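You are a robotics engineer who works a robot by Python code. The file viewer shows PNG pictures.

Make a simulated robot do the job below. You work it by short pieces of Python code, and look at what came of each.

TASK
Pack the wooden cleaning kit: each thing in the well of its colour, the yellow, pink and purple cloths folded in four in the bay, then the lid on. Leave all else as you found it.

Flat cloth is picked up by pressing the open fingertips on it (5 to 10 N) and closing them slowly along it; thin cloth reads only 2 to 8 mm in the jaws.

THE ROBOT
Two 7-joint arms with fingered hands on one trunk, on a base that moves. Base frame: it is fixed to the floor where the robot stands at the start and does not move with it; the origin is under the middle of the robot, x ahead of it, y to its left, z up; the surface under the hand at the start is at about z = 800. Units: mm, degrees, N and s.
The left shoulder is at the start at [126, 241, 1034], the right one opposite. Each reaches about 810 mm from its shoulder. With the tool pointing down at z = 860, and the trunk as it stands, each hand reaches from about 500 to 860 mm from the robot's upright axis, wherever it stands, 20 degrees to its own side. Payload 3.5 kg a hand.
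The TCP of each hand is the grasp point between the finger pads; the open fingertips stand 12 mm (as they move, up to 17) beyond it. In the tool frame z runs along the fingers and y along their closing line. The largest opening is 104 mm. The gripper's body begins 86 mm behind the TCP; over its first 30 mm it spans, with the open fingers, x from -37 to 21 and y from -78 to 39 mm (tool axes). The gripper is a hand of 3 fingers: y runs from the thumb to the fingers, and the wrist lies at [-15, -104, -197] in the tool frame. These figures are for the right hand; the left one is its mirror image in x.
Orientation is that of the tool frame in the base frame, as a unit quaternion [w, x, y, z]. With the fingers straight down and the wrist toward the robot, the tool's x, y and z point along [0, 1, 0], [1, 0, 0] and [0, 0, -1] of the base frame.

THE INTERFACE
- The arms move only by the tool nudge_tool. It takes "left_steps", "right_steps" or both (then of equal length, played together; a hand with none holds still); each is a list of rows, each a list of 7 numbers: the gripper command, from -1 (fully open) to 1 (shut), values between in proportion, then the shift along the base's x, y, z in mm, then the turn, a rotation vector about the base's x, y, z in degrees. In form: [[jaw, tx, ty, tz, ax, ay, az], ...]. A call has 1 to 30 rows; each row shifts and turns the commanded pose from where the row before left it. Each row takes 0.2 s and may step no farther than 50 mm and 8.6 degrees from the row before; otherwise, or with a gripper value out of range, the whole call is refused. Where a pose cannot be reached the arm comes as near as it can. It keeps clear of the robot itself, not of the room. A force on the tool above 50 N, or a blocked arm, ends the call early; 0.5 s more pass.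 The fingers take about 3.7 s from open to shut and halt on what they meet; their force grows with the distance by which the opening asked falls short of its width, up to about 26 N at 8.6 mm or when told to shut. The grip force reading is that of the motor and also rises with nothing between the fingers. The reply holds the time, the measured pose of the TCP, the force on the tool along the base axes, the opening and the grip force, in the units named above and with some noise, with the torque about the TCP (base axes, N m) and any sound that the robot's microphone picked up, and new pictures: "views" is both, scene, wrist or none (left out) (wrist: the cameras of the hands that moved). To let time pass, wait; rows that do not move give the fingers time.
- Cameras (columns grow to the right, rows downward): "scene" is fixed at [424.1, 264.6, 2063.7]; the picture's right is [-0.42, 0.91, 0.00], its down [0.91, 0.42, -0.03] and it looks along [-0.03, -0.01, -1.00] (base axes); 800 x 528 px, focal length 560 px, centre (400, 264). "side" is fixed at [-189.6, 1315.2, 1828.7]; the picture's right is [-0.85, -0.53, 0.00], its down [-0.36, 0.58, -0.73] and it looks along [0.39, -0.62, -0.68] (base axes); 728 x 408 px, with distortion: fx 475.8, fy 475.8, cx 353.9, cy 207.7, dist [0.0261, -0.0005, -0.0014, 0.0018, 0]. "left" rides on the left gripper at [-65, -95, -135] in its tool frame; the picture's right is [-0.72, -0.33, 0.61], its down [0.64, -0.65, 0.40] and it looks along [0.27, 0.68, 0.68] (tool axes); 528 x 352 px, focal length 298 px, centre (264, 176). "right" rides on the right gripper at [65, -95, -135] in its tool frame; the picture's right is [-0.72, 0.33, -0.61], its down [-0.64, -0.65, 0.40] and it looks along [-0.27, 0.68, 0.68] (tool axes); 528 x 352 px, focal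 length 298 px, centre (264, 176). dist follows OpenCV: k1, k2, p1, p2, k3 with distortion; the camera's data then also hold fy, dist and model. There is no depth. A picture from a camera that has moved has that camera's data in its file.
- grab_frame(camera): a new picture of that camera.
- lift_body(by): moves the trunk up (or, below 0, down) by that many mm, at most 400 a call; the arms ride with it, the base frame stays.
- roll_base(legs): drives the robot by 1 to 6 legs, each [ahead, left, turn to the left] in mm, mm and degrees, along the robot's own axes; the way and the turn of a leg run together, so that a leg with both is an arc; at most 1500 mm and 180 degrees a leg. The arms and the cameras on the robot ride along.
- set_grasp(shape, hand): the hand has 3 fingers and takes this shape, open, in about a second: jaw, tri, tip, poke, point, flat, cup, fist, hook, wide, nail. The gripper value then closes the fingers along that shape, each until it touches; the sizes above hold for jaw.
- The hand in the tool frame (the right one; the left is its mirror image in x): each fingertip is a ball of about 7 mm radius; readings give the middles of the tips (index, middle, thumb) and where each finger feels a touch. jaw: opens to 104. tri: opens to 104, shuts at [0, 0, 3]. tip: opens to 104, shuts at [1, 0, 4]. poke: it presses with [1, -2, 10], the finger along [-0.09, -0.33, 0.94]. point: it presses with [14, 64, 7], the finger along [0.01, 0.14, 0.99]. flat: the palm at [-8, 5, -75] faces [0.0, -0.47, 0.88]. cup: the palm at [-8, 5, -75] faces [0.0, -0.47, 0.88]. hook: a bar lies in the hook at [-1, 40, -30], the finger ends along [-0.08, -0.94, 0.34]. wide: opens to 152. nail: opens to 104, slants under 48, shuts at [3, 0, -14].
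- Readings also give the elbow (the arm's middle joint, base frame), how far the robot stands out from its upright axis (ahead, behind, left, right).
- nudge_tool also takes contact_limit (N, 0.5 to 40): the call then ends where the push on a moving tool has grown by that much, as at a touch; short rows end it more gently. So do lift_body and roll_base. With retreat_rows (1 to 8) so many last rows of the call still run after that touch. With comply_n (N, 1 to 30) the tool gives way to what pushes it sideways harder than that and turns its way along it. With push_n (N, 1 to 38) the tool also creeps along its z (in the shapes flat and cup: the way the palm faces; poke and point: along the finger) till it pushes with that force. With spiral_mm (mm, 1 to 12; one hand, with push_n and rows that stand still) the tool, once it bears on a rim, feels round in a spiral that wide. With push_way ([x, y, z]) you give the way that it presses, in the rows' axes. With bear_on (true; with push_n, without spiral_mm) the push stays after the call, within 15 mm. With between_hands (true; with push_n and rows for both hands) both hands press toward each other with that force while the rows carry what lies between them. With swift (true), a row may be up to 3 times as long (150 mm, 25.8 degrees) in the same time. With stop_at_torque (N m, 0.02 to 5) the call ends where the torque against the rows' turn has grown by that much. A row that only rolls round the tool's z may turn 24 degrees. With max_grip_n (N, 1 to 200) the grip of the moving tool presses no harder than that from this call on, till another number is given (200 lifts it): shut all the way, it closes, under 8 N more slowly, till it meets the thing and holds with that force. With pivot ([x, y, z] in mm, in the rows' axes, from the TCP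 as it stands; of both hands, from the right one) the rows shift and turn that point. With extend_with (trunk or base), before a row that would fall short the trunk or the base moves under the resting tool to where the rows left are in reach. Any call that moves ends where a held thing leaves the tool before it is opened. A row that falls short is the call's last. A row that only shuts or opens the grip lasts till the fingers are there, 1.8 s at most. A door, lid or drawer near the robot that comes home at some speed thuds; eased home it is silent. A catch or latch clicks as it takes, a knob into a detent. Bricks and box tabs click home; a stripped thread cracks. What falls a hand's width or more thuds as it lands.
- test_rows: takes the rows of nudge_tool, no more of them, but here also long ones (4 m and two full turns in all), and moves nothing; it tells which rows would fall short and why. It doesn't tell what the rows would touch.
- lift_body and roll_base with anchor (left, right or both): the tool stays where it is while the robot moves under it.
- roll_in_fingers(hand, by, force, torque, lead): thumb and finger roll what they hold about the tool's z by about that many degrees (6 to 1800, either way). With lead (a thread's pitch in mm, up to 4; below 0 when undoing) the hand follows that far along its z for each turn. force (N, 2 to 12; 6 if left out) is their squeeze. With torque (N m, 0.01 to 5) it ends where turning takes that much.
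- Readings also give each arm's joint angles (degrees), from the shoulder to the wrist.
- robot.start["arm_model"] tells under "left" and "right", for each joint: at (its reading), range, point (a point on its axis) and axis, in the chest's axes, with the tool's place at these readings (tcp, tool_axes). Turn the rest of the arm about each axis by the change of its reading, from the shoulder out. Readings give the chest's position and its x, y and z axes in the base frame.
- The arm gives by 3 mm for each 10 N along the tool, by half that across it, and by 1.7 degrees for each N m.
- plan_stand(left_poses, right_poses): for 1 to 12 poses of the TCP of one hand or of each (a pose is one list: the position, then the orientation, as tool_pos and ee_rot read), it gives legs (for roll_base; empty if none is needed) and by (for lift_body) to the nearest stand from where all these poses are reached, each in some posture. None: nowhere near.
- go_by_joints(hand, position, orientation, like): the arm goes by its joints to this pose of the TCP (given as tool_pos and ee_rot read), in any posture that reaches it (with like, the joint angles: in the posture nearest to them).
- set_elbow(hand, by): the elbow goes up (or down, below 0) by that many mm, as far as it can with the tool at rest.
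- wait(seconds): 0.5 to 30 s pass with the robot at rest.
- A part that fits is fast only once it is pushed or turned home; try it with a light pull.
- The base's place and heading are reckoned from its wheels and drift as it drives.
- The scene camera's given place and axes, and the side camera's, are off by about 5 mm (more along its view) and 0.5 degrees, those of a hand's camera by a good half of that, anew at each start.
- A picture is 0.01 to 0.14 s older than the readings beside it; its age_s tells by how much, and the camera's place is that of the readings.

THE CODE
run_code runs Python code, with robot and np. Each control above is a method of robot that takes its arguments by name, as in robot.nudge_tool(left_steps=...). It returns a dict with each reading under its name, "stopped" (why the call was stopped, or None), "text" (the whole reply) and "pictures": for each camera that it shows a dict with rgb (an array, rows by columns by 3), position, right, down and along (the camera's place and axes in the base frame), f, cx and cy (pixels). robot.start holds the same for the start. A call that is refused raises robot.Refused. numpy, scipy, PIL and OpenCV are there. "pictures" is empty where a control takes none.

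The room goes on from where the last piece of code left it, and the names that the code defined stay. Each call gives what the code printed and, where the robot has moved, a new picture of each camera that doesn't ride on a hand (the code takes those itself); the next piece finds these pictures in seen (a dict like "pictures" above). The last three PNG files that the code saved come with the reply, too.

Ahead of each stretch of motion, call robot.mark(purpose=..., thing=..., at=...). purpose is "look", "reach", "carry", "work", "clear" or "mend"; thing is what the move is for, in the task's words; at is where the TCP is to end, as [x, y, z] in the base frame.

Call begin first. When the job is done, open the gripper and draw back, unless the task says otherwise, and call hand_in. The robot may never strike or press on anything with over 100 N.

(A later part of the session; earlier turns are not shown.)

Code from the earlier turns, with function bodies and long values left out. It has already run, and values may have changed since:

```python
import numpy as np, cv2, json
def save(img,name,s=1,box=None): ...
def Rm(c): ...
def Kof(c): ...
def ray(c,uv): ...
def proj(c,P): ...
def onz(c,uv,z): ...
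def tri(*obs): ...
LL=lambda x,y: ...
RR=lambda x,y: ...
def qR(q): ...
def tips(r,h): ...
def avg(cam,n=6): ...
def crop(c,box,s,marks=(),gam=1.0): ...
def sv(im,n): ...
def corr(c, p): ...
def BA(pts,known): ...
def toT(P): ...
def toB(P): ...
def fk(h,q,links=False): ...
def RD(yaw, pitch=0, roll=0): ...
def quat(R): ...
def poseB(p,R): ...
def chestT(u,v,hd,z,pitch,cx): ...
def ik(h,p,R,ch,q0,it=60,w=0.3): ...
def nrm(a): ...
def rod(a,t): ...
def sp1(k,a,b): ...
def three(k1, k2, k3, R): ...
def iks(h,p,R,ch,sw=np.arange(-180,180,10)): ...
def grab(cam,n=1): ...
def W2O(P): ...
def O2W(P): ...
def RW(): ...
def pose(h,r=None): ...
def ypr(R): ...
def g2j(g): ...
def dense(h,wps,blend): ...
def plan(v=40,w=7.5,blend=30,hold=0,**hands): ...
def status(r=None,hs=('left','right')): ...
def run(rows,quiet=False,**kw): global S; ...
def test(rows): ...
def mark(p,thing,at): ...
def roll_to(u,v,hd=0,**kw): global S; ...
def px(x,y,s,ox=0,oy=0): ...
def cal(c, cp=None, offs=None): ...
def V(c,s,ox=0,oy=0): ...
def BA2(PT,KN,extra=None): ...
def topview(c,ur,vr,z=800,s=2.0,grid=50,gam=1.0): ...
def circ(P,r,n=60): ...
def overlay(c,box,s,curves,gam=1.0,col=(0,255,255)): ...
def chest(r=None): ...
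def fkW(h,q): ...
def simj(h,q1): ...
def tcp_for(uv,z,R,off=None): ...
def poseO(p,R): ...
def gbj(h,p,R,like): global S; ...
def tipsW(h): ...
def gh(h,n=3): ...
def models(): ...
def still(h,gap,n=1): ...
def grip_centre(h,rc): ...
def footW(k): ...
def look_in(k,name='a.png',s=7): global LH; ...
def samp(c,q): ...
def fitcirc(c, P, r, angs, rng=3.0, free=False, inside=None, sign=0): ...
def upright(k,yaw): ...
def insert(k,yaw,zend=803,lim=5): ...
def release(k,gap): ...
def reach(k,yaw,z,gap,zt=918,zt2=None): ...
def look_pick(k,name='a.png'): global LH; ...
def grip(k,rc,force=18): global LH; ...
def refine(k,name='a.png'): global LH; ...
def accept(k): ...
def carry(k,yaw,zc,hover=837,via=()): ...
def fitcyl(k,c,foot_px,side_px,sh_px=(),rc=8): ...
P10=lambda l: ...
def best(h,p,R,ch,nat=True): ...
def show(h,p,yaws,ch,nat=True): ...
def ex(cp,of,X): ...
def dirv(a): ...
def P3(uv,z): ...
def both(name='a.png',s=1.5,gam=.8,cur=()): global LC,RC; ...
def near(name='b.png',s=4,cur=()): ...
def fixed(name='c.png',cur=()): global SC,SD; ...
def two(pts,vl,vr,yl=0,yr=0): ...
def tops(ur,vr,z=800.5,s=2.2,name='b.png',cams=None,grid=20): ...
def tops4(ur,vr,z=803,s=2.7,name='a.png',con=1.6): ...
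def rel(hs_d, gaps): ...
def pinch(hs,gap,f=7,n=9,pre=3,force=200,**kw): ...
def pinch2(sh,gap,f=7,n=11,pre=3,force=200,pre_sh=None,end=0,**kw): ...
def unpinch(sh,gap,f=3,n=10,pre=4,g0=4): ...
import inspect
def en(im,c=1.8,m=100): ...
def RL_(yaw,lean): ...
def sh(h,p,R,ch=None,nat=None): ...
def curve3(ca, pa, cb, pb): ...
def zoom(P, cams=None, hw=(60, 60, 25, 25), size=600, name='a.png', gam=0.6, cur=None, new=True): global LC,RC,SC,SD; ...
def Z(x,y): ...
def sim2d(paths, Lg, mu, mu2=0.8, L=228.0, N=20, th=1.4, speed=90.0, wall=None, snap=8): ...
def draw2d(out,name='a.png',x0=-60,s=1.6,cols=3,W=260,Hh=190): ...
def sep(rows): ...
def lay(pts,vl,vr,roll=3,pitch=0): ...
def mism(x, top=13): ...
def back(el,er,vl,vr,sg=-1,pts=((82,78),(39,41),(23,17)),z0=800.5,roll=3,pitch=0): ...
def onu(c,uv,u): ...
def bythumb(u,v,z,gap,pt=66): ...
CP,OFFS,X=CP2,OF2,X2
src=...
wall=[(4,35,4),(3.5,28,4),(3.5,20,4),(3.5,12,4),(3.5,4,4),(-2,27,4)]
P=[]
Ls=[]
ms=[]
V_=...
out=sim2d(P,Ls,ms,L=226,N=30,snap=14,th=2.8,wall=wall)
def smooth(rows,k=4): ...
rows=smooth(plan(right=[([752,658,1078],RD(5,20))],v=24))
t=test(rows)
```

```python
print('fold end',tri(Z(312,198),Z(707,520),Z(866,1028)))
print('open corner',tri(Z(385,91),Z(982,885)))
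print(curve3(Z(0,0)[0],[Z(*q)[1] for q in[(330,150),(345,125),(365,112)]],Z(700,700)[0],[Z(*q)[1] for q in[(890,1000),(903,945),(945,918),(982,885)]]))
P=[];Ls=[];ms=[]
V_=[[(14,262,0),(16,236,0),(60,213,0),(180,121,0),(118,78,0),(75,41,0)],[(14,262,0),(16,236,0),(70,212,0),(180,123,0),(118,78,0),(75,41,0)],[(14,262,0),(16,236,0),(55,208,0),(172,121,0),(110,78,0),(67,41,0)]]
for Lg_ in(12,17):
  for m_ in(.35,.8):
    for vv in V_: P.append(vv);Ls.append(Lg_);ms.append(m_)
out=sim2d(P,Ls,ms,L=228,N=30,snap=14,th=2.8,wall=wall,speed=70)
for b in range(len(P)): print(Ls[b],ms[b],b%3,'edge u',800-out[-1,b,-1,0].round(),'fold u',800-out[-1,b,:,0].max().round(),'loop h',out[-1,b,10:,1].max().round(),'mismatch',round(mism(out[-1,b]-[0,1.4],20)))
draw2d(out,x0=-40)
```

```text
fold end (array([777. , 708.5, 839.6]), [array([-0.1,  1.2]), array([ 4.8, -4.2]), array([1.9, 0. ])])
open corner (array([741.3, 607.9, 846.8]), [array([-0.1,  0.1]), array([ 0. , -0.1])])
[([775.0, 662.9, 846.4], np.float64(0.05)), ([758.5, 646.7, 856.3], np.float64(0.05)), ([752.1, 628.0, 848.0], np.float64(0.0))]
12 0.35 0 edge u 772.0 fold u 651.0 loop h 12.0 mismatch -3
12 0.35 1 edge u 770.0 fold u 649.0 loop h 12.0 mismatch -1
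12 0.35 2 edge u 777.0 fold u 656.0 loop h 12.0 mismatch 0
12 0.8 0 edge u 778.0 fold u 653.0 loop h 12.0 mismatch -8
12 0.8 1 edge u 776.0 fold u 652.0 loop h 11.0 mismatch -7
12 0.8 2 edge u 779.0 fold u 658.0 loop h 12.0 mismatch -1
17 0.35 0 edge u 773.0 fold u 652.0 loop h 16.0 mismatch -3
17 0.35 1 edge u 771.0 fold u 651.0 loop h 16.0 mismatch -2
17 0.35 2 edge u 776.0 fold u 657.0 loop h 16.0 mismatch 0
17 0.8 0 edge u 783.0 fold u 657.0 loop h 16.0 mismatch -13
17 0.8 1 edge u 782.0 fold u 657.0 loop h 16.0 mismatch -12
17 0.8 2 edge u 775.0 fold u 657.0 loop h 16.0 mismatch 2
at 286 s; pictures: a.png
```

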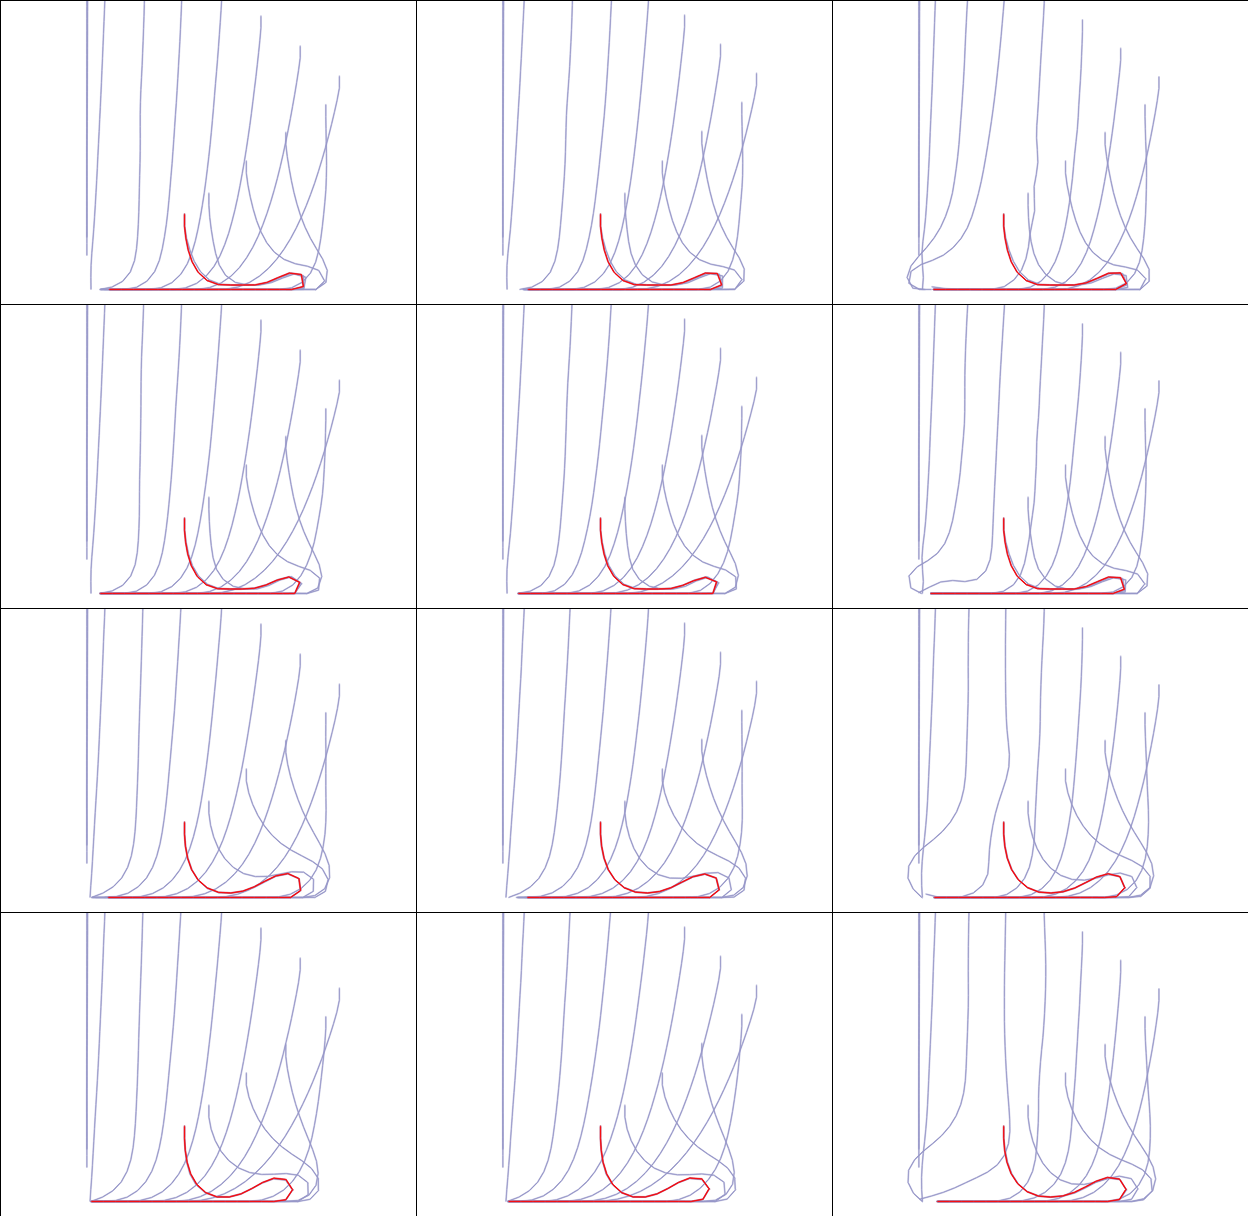

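```python
rows=smooth(plan(right=[([764,660,1046],RD(12,20)),([700,660,1019],RD(10,12)),([613,660,927],RD(0,0))],v=[12,14,17],blend=8),3)
t=test(rows);print(len(rows['right_steps']),t)
if 'short' not in t:
    mark('work','purple cloth',[613,660,927]);run(rows)
def bay(name='a.png',z=805,s=2.6,cur=[]):
    zoom([700,660,840],hw=(130,176,60,65),size=600,cur=cur,name=name);tops4((600,810),(555,765),z=z,s=s,name='b.png',con=1.3)
bay()
```

```text
19 every row is in reach
right fingertips at the last pose, as now bent (base frame): [[268.0, 868.0, 923.0], [273.0, 851.0, 923.0], [259.0, 857.0, 924.0]]
right [612.8 660.2 927.5] ypr [-0. -0.  0.] gap 0.0 grip 18.2 F [0.  0.3 0.2] q [58, 32, -70, 105, 26, -81, 67] el [ 376.  399. 1108.]
  t 290.9 stopped: None ["right joints allow a turn about the tool's z of: [130.0, -150.0]"]
at 291 s; pictures: scene, side, a.png, b.png
```

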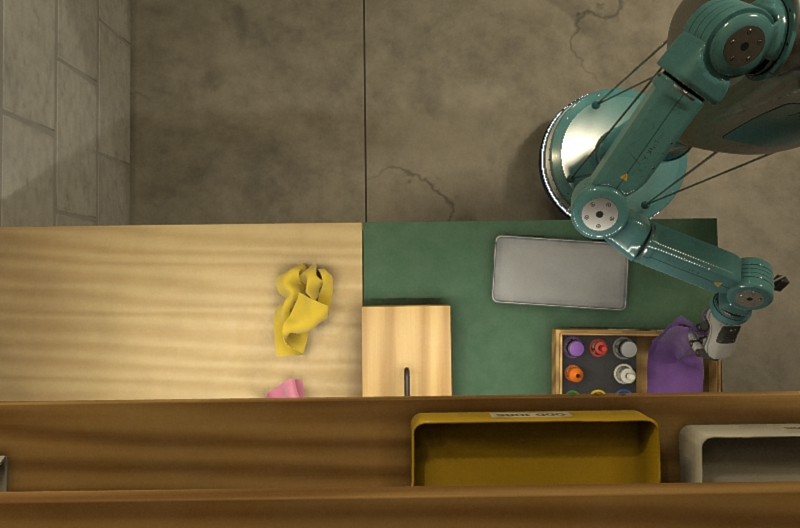

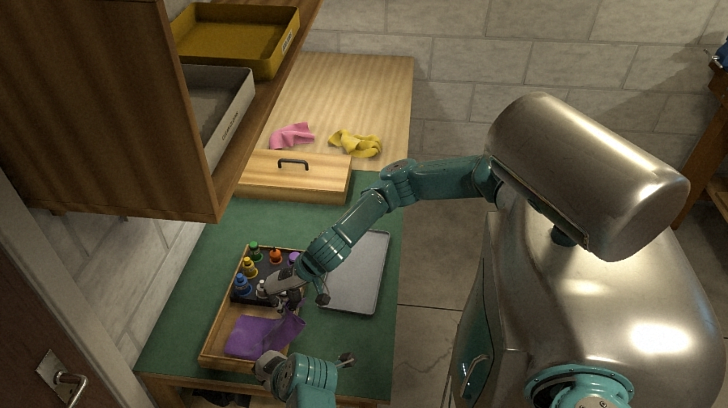

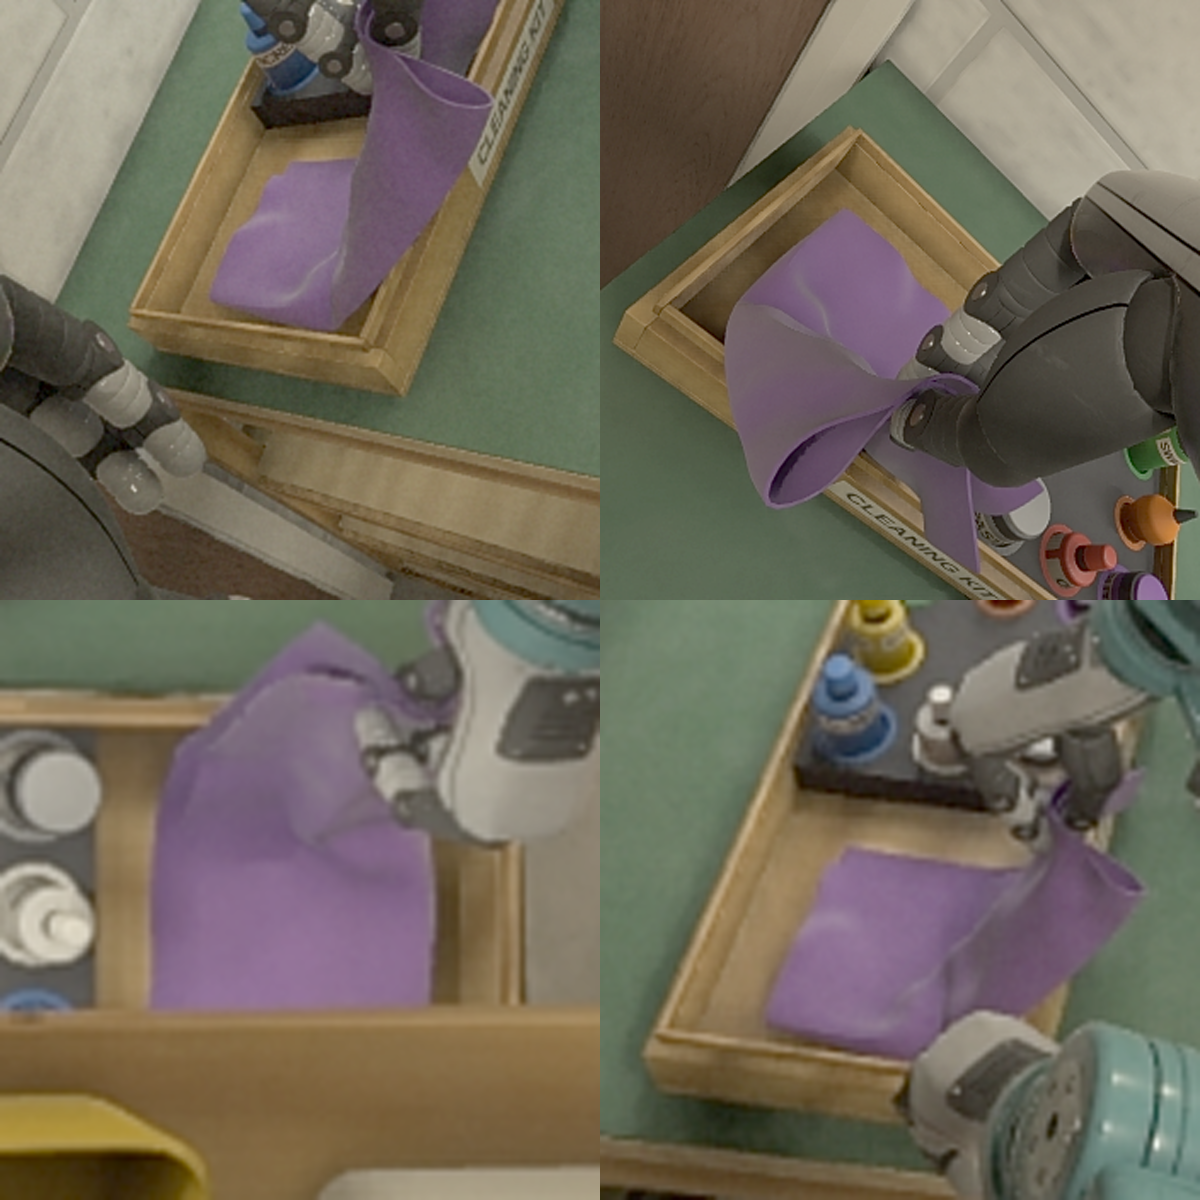

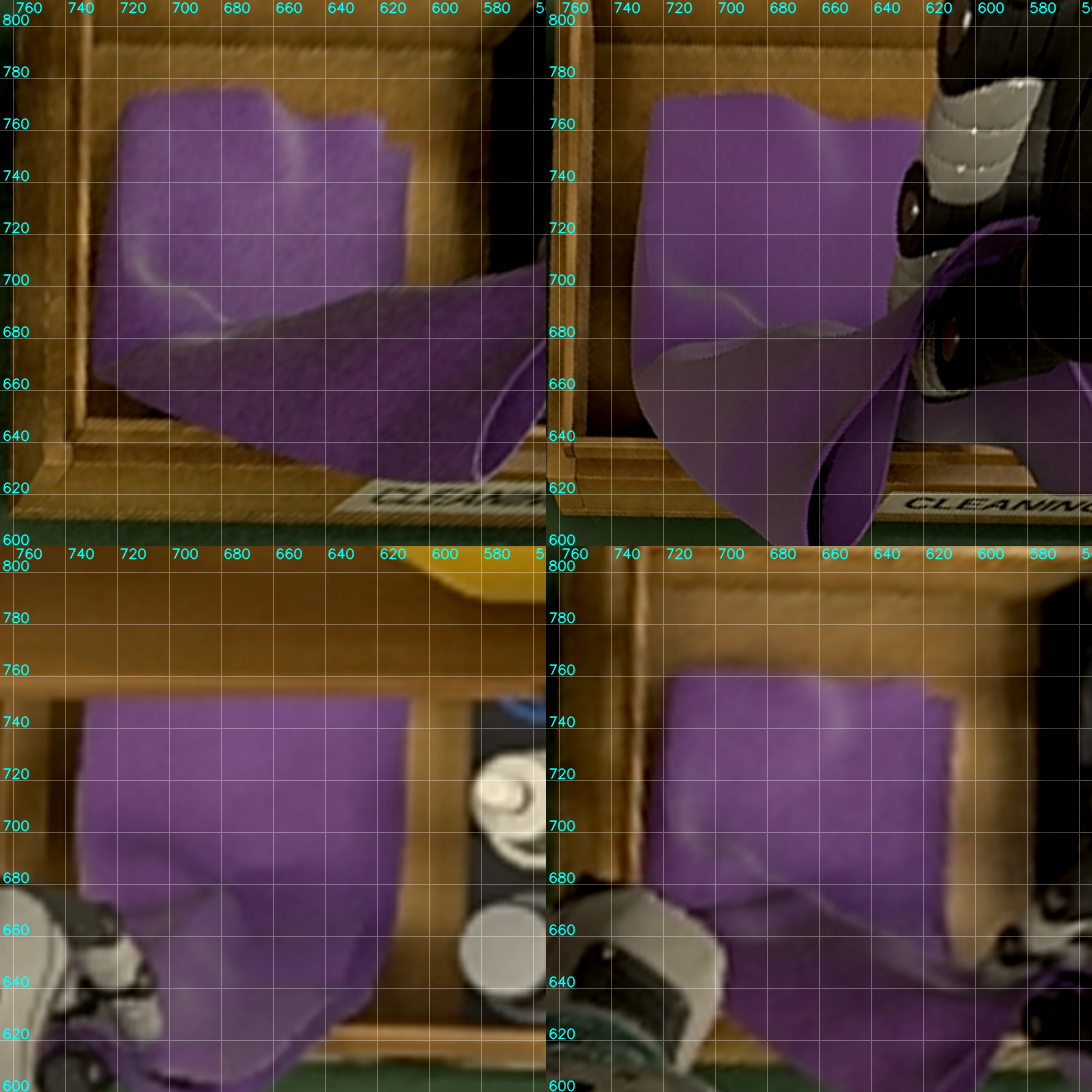

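```python
rows=plan(right=[([671,663,883],RD(0,0)),([715,665,846],RD(0,-3))],v=[15,12],blend=15,hold=1)
t=test(rows);print(len(rows['right_steps']),t)
if 'short' not in t:
    mark('work','purple cloth',[715,665,846]);run(rows)
bay(z=812)
```

```text
12 every row is in reach
right fingertips at the last pose, as now bent (base frame): [[358.0, 916.0, 842.0], [363.0, 899.0, 842.0], [349.0, 905.0, 843.0]]
right [715.4 664.6 845.9] ypr [ 0.1 -2.9 -0.1] gap 0.0 grip 17.8 F [-0.9  0.3  0.8] q [61, 16, -71, 61, 31, -58, 52] el [ 405.  482. 1104.]
  t 293.7 stopped: None ["right joints allow a turn about the tool's z of: [50.0, -50.0]"]
at 294 s; pictures: scene, side, a.png, b.png
```

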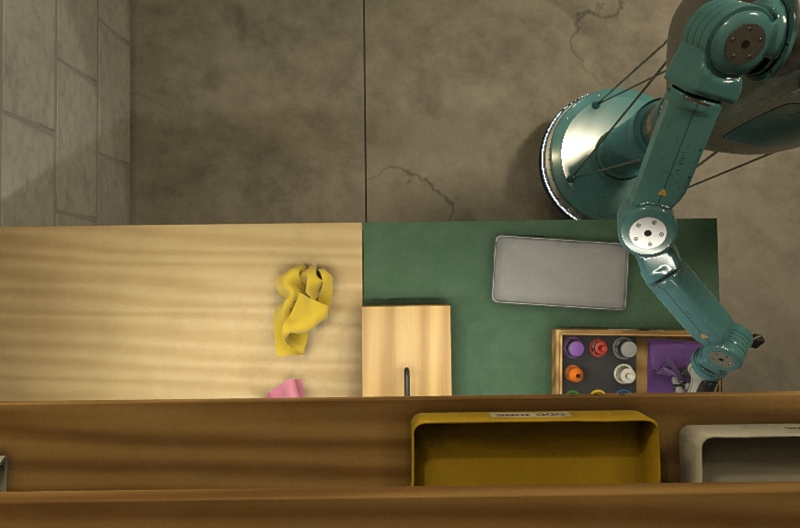

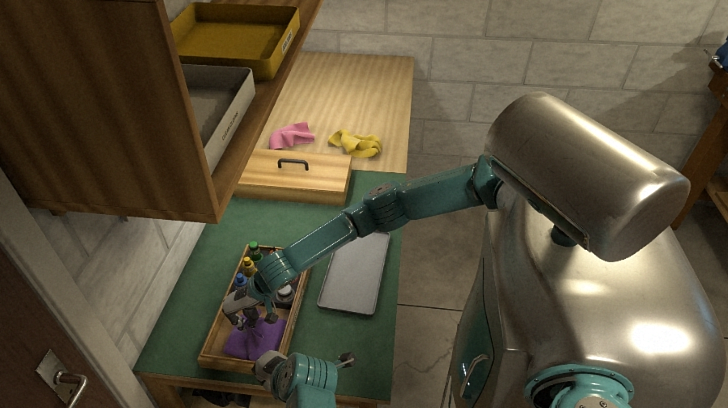

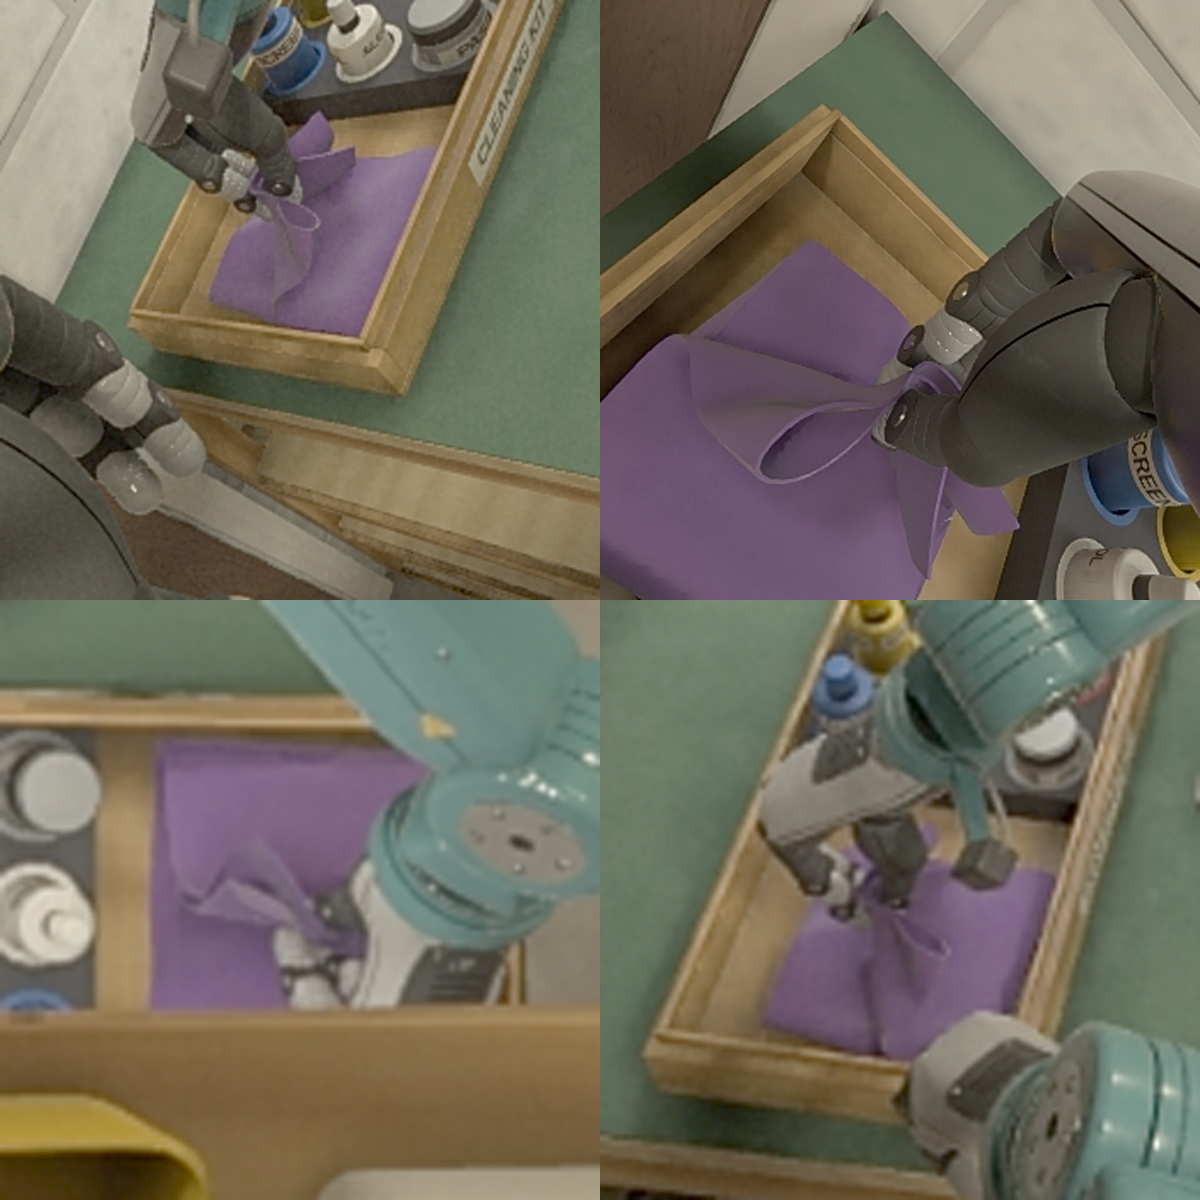

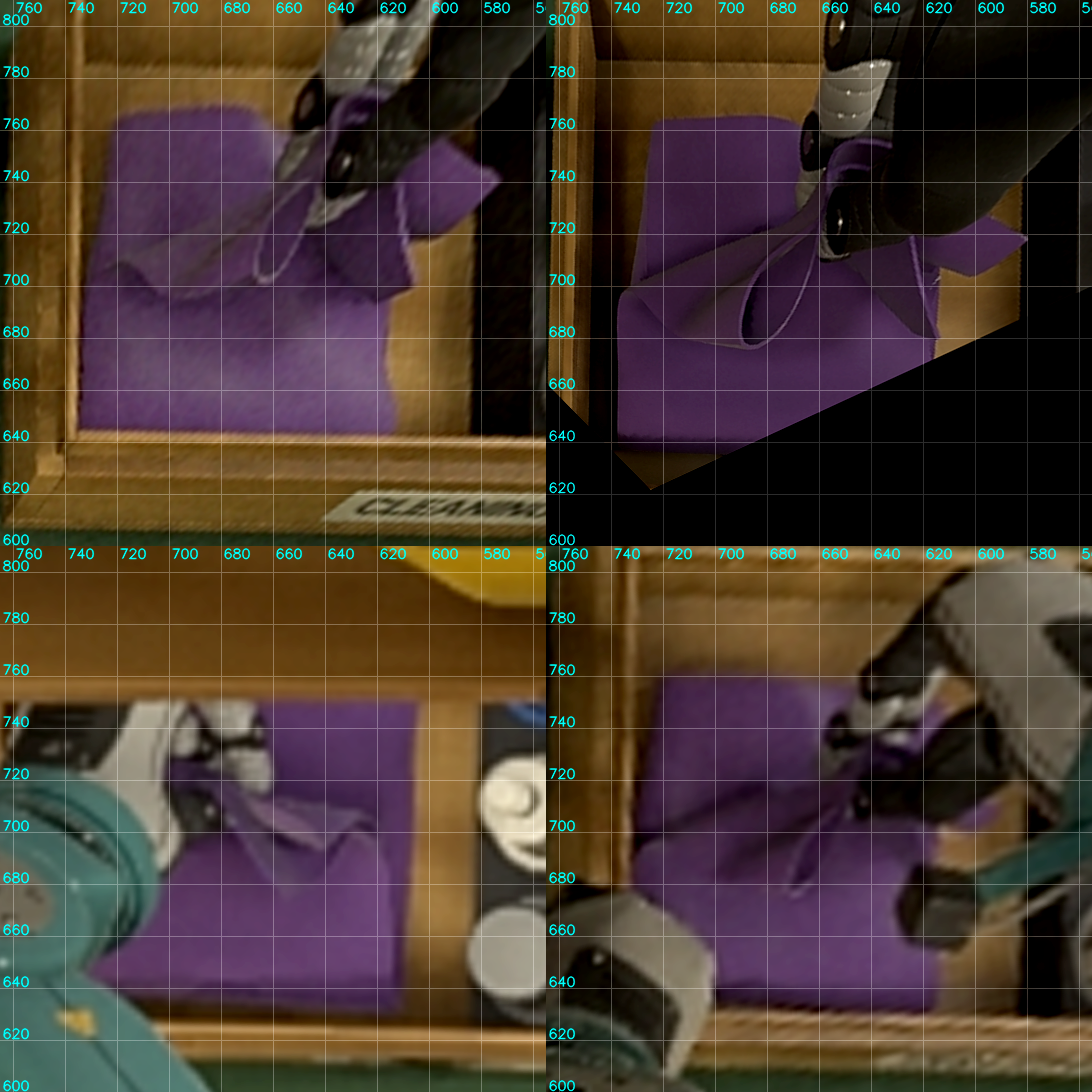

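```python
rows=plan(right=[([723,667,836],RD(0,-8)),([728,667,835],RD(0,-8),13)],v=[5,2],blend=2,hold=2)
t=test(rows);print(len(rows['right_steps']),t)
if 'short' not in t:
    mark('work','purple cloth',[728,667,835]);run(rows)
bay(z=812)
```

```text
9 every row is in reach
right fingertips at the last pose, as now bent (base frame): [[368.0, 923.0, 831.0], [374.0, 907.0, 831.0], [359.0, 912.0, 833.0]]
right [727.9 667.4 835.2] ypr [ 0.2 -8.1  0.4] gap 13.3 grip 0.1 F [-0.6  0.7 -0.2] q [64, 9, -69, 44, 39, -55, 42] el [ 416.  519. 1115.]
  t 295.9 stopped: None ['left_mean force: [1.0, 0.87, 0.14]', 'right_mean force: [-0.94, 0.4, 0.02]', "right joints allow a turn about the tool's z of: [30.0, -30.0]"]
at 296 s; pictures: scene, side, a.png, b.png
```

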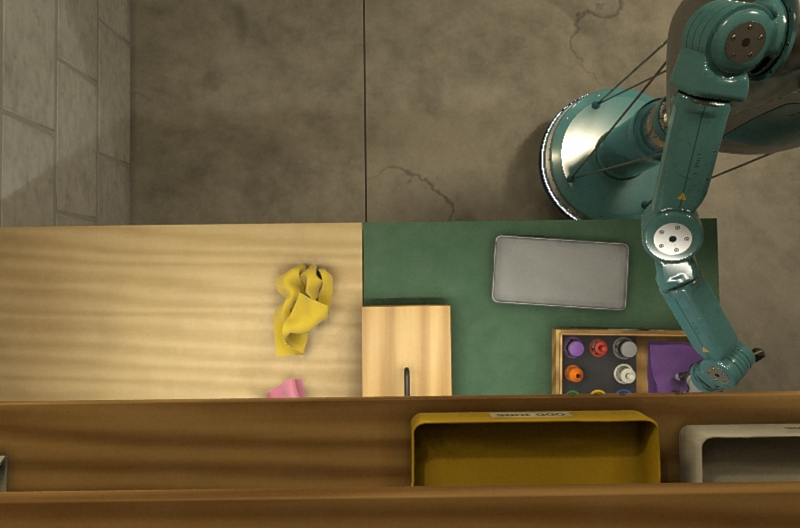

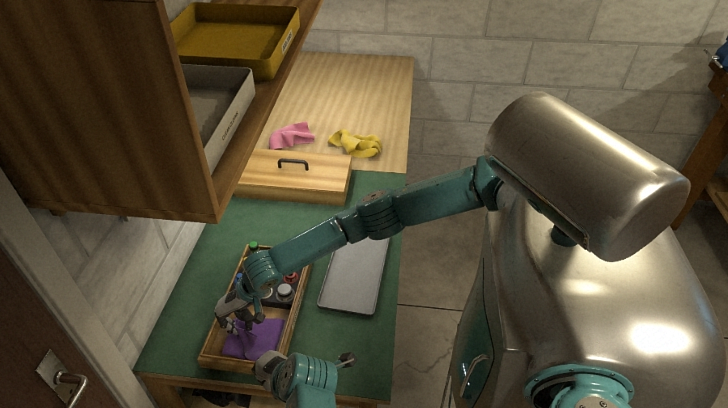

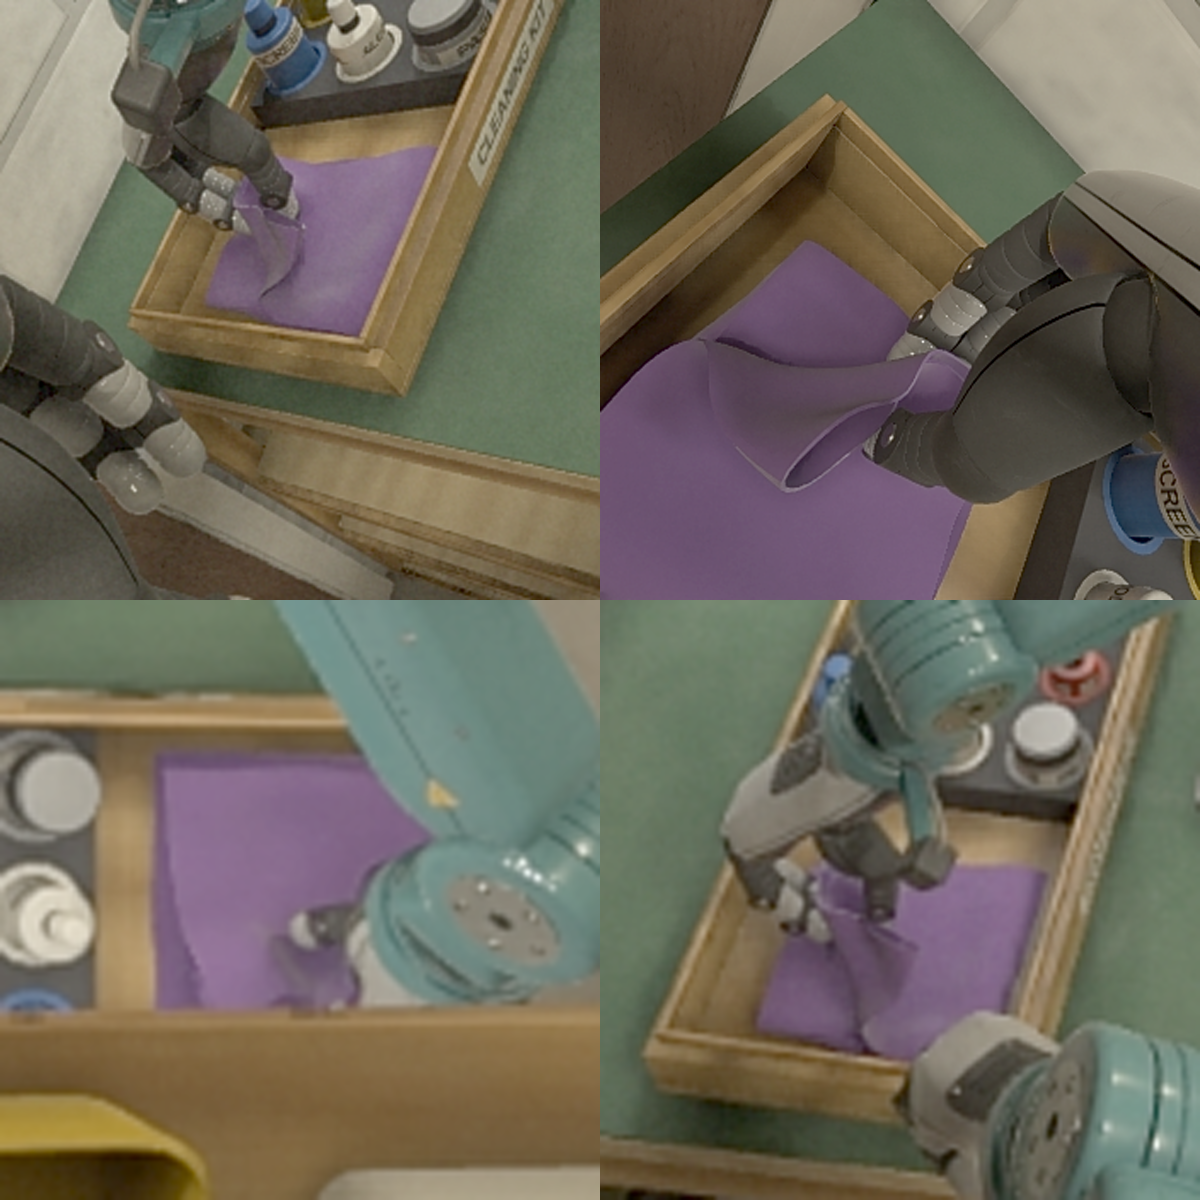

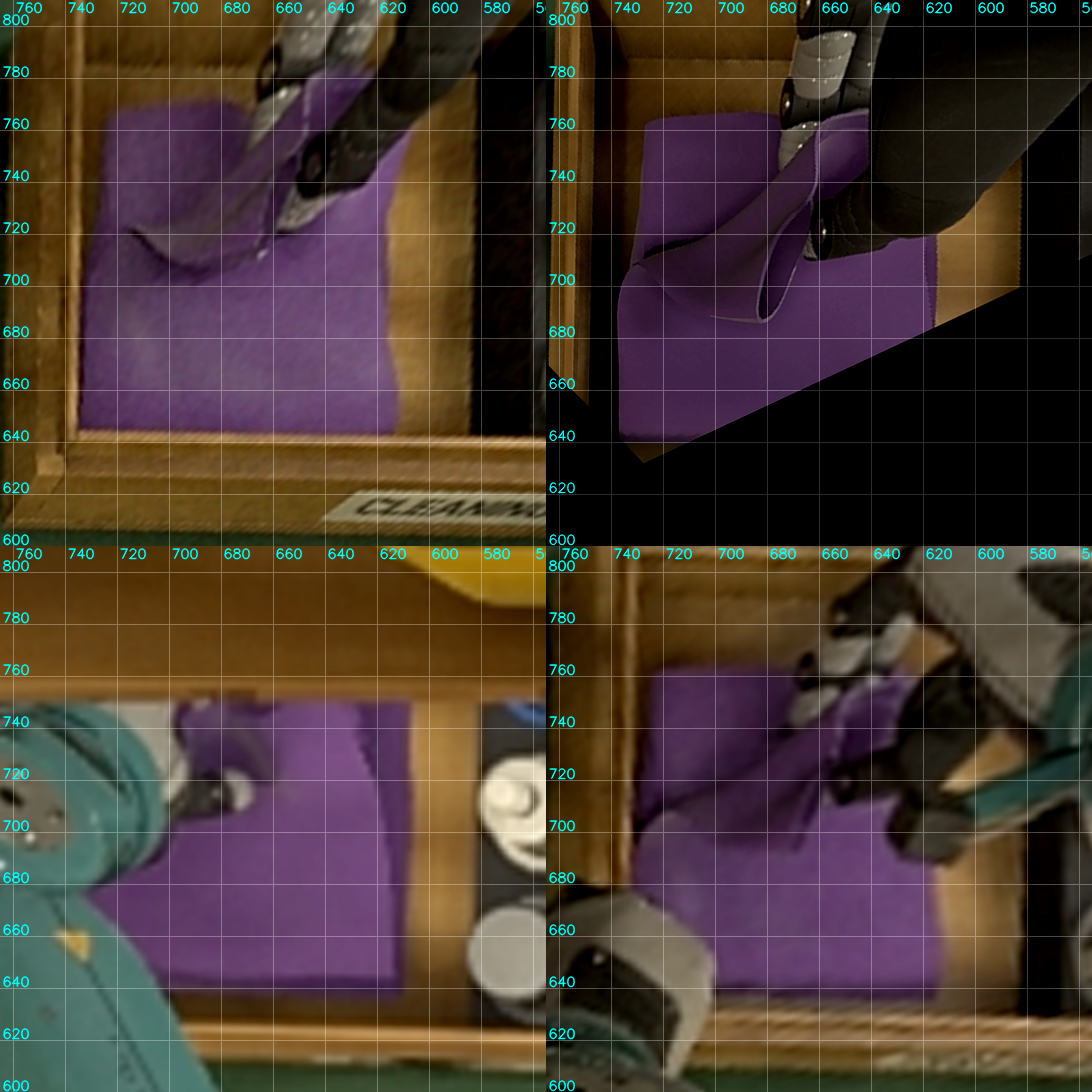

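```python
rows=plan(right=[([733,688,836],RD(15,0),13),([758,712,841],RD(30,9),13),([752,712,872],RD(30,12),13),([690,660,940],RD(15,8),30)],v=[8,9,12,24],blend=6,hold=1)
t=test(rows);print(len(rows['right_steps']),t)
if 'short' not in t:
    mark('clear','purple cloth',[690,660,940]);run(rows)
bay(z=814)
```

```text
16 every row is in reach
right fingertips at the last pose, as now bent (base frame): [[345.0, 906.0, 938.0], [356.0, 893.0, 938.0], [327.0, 883.0, 935.0]]
right [689.3 659.1 940.1] ypr [14.9  8.2 -0.1] gap 28.4 grip 0.1 F [ 0.3 -0.   0.4] q [60, 32, -66, 92, 30, -60, 46] el [ 381.  401. 1115.]
  t 299.3 stopped: None ["right joints allow a turn about the tool's z of: [110.0, -100.0]"]
at 299 s; pictures: scene, side, a.png, b.png
```

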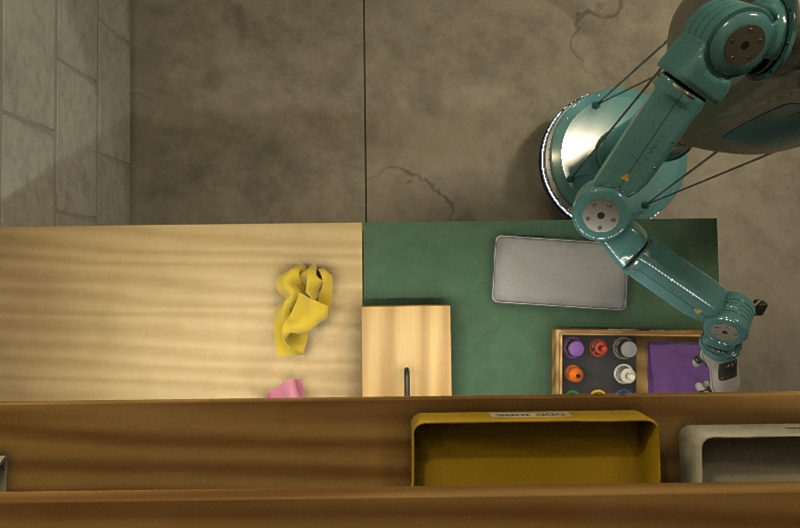

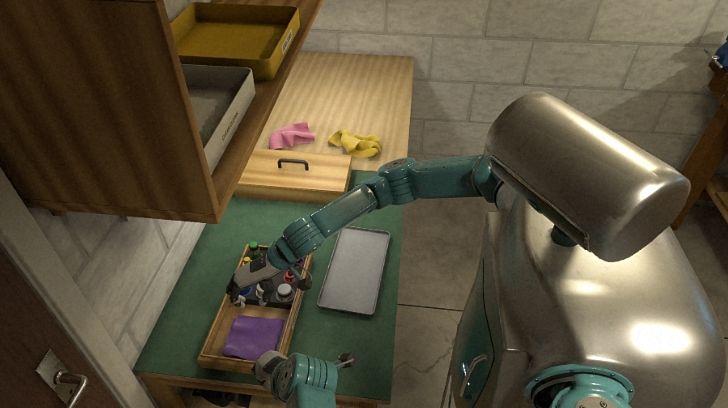

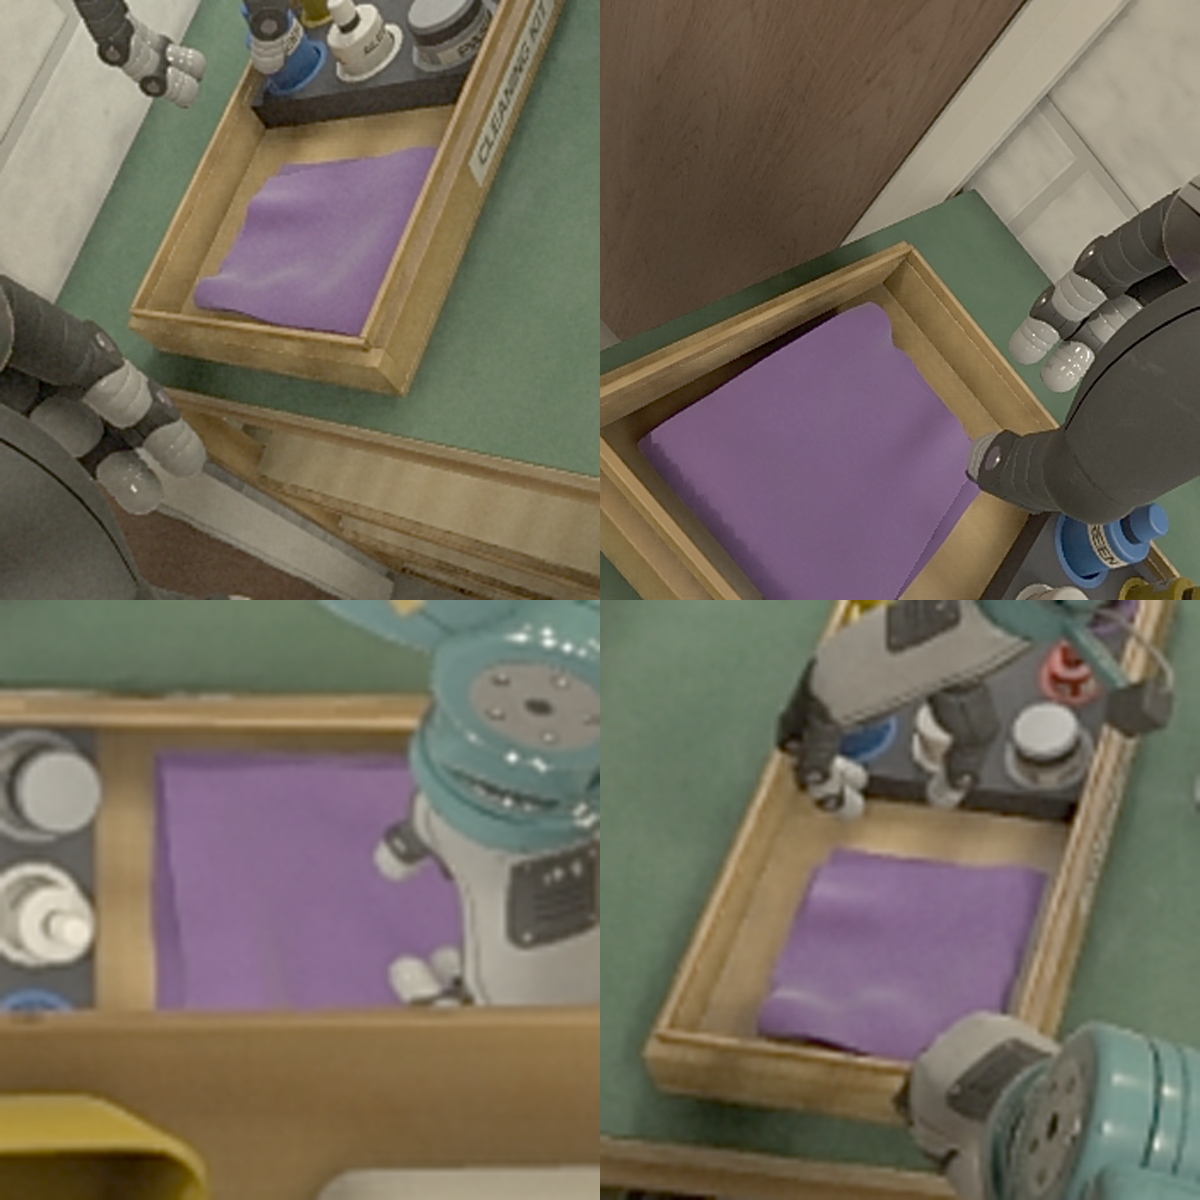

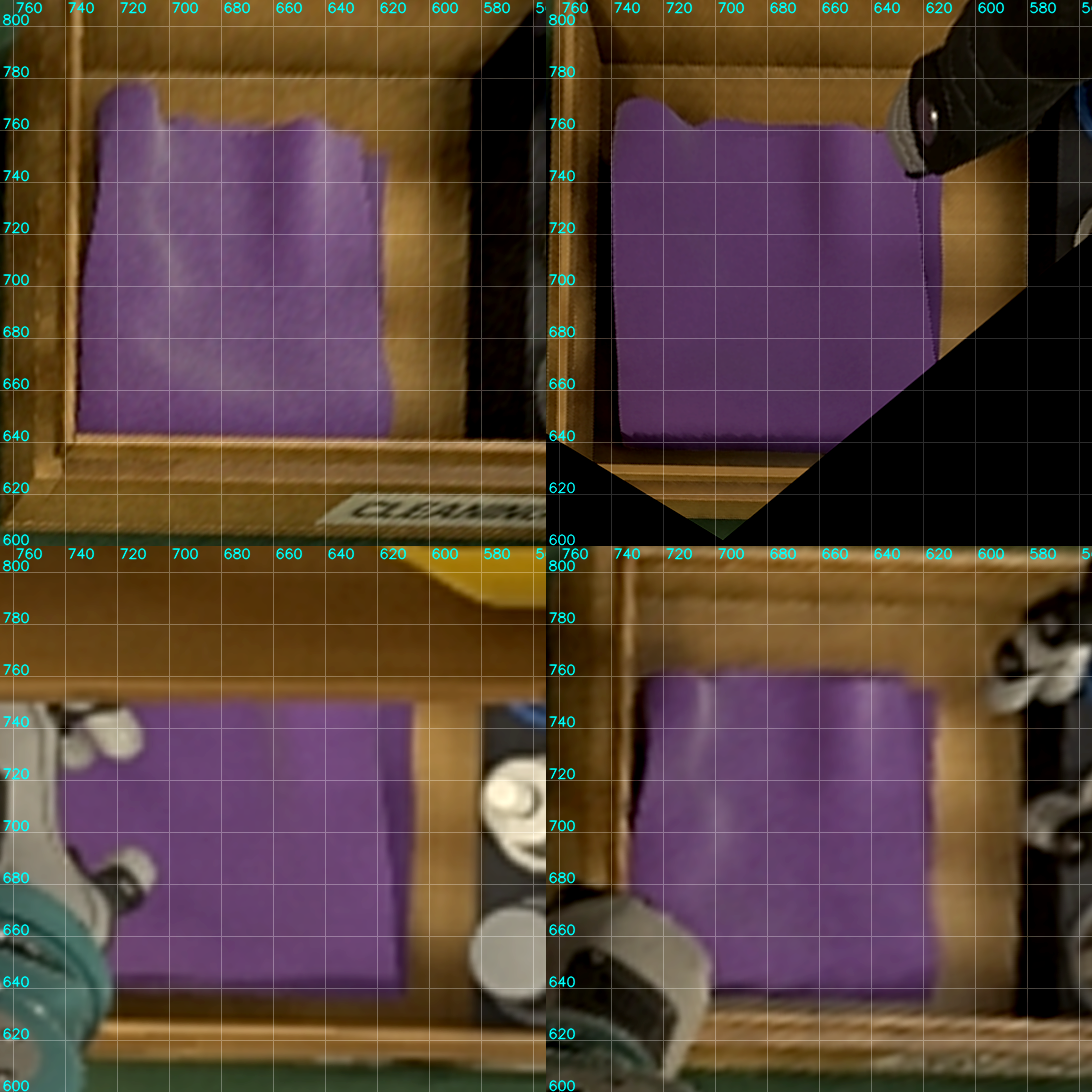

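```python
mark('reach','yellow cloth',[563,-220,975])
roll_to(90,-310)
STOP=4;OFFS[4]=OFFS[3].copy()
LC,RC=gh('left',4),gh('right',4);SC,SD=grab('scene',6),grab('side',6)
K=[X[k] for k in('yellow tip','yellow c','lid t fr','lid t br')]
sv(overlay(LC,(0,0,528,352),2.5,K,gam=.8),'a.png');sv(overlay(RC,(0,0,528,352),2.5,K,gam=.8),'b.png')
```

```text
base [ 100.9 -298.3    0. ] 1.1458727888022047
left [ 565.4 -203.8  974.7] ypr [-34.6  -0.2  -0. ] gap 37.8 grip 0.1 F [0.6 0.5 0.6] q [92, 41, -105, 115, 51, -50, 54] el [ 388.  120. 1243.]
right [ 692.3 -414.4  939.7] ypr [15.   8.  -0.1] gap 28.4 grip 0.1 F [0.2 0.4 1. ] q [60, 32, -66, 92, 30, -60, 46] el [ 384. -671. 1115.]
  t 304.7 stopped: None []
at 305 s; pictures: scene, side, a.png, b.png
```

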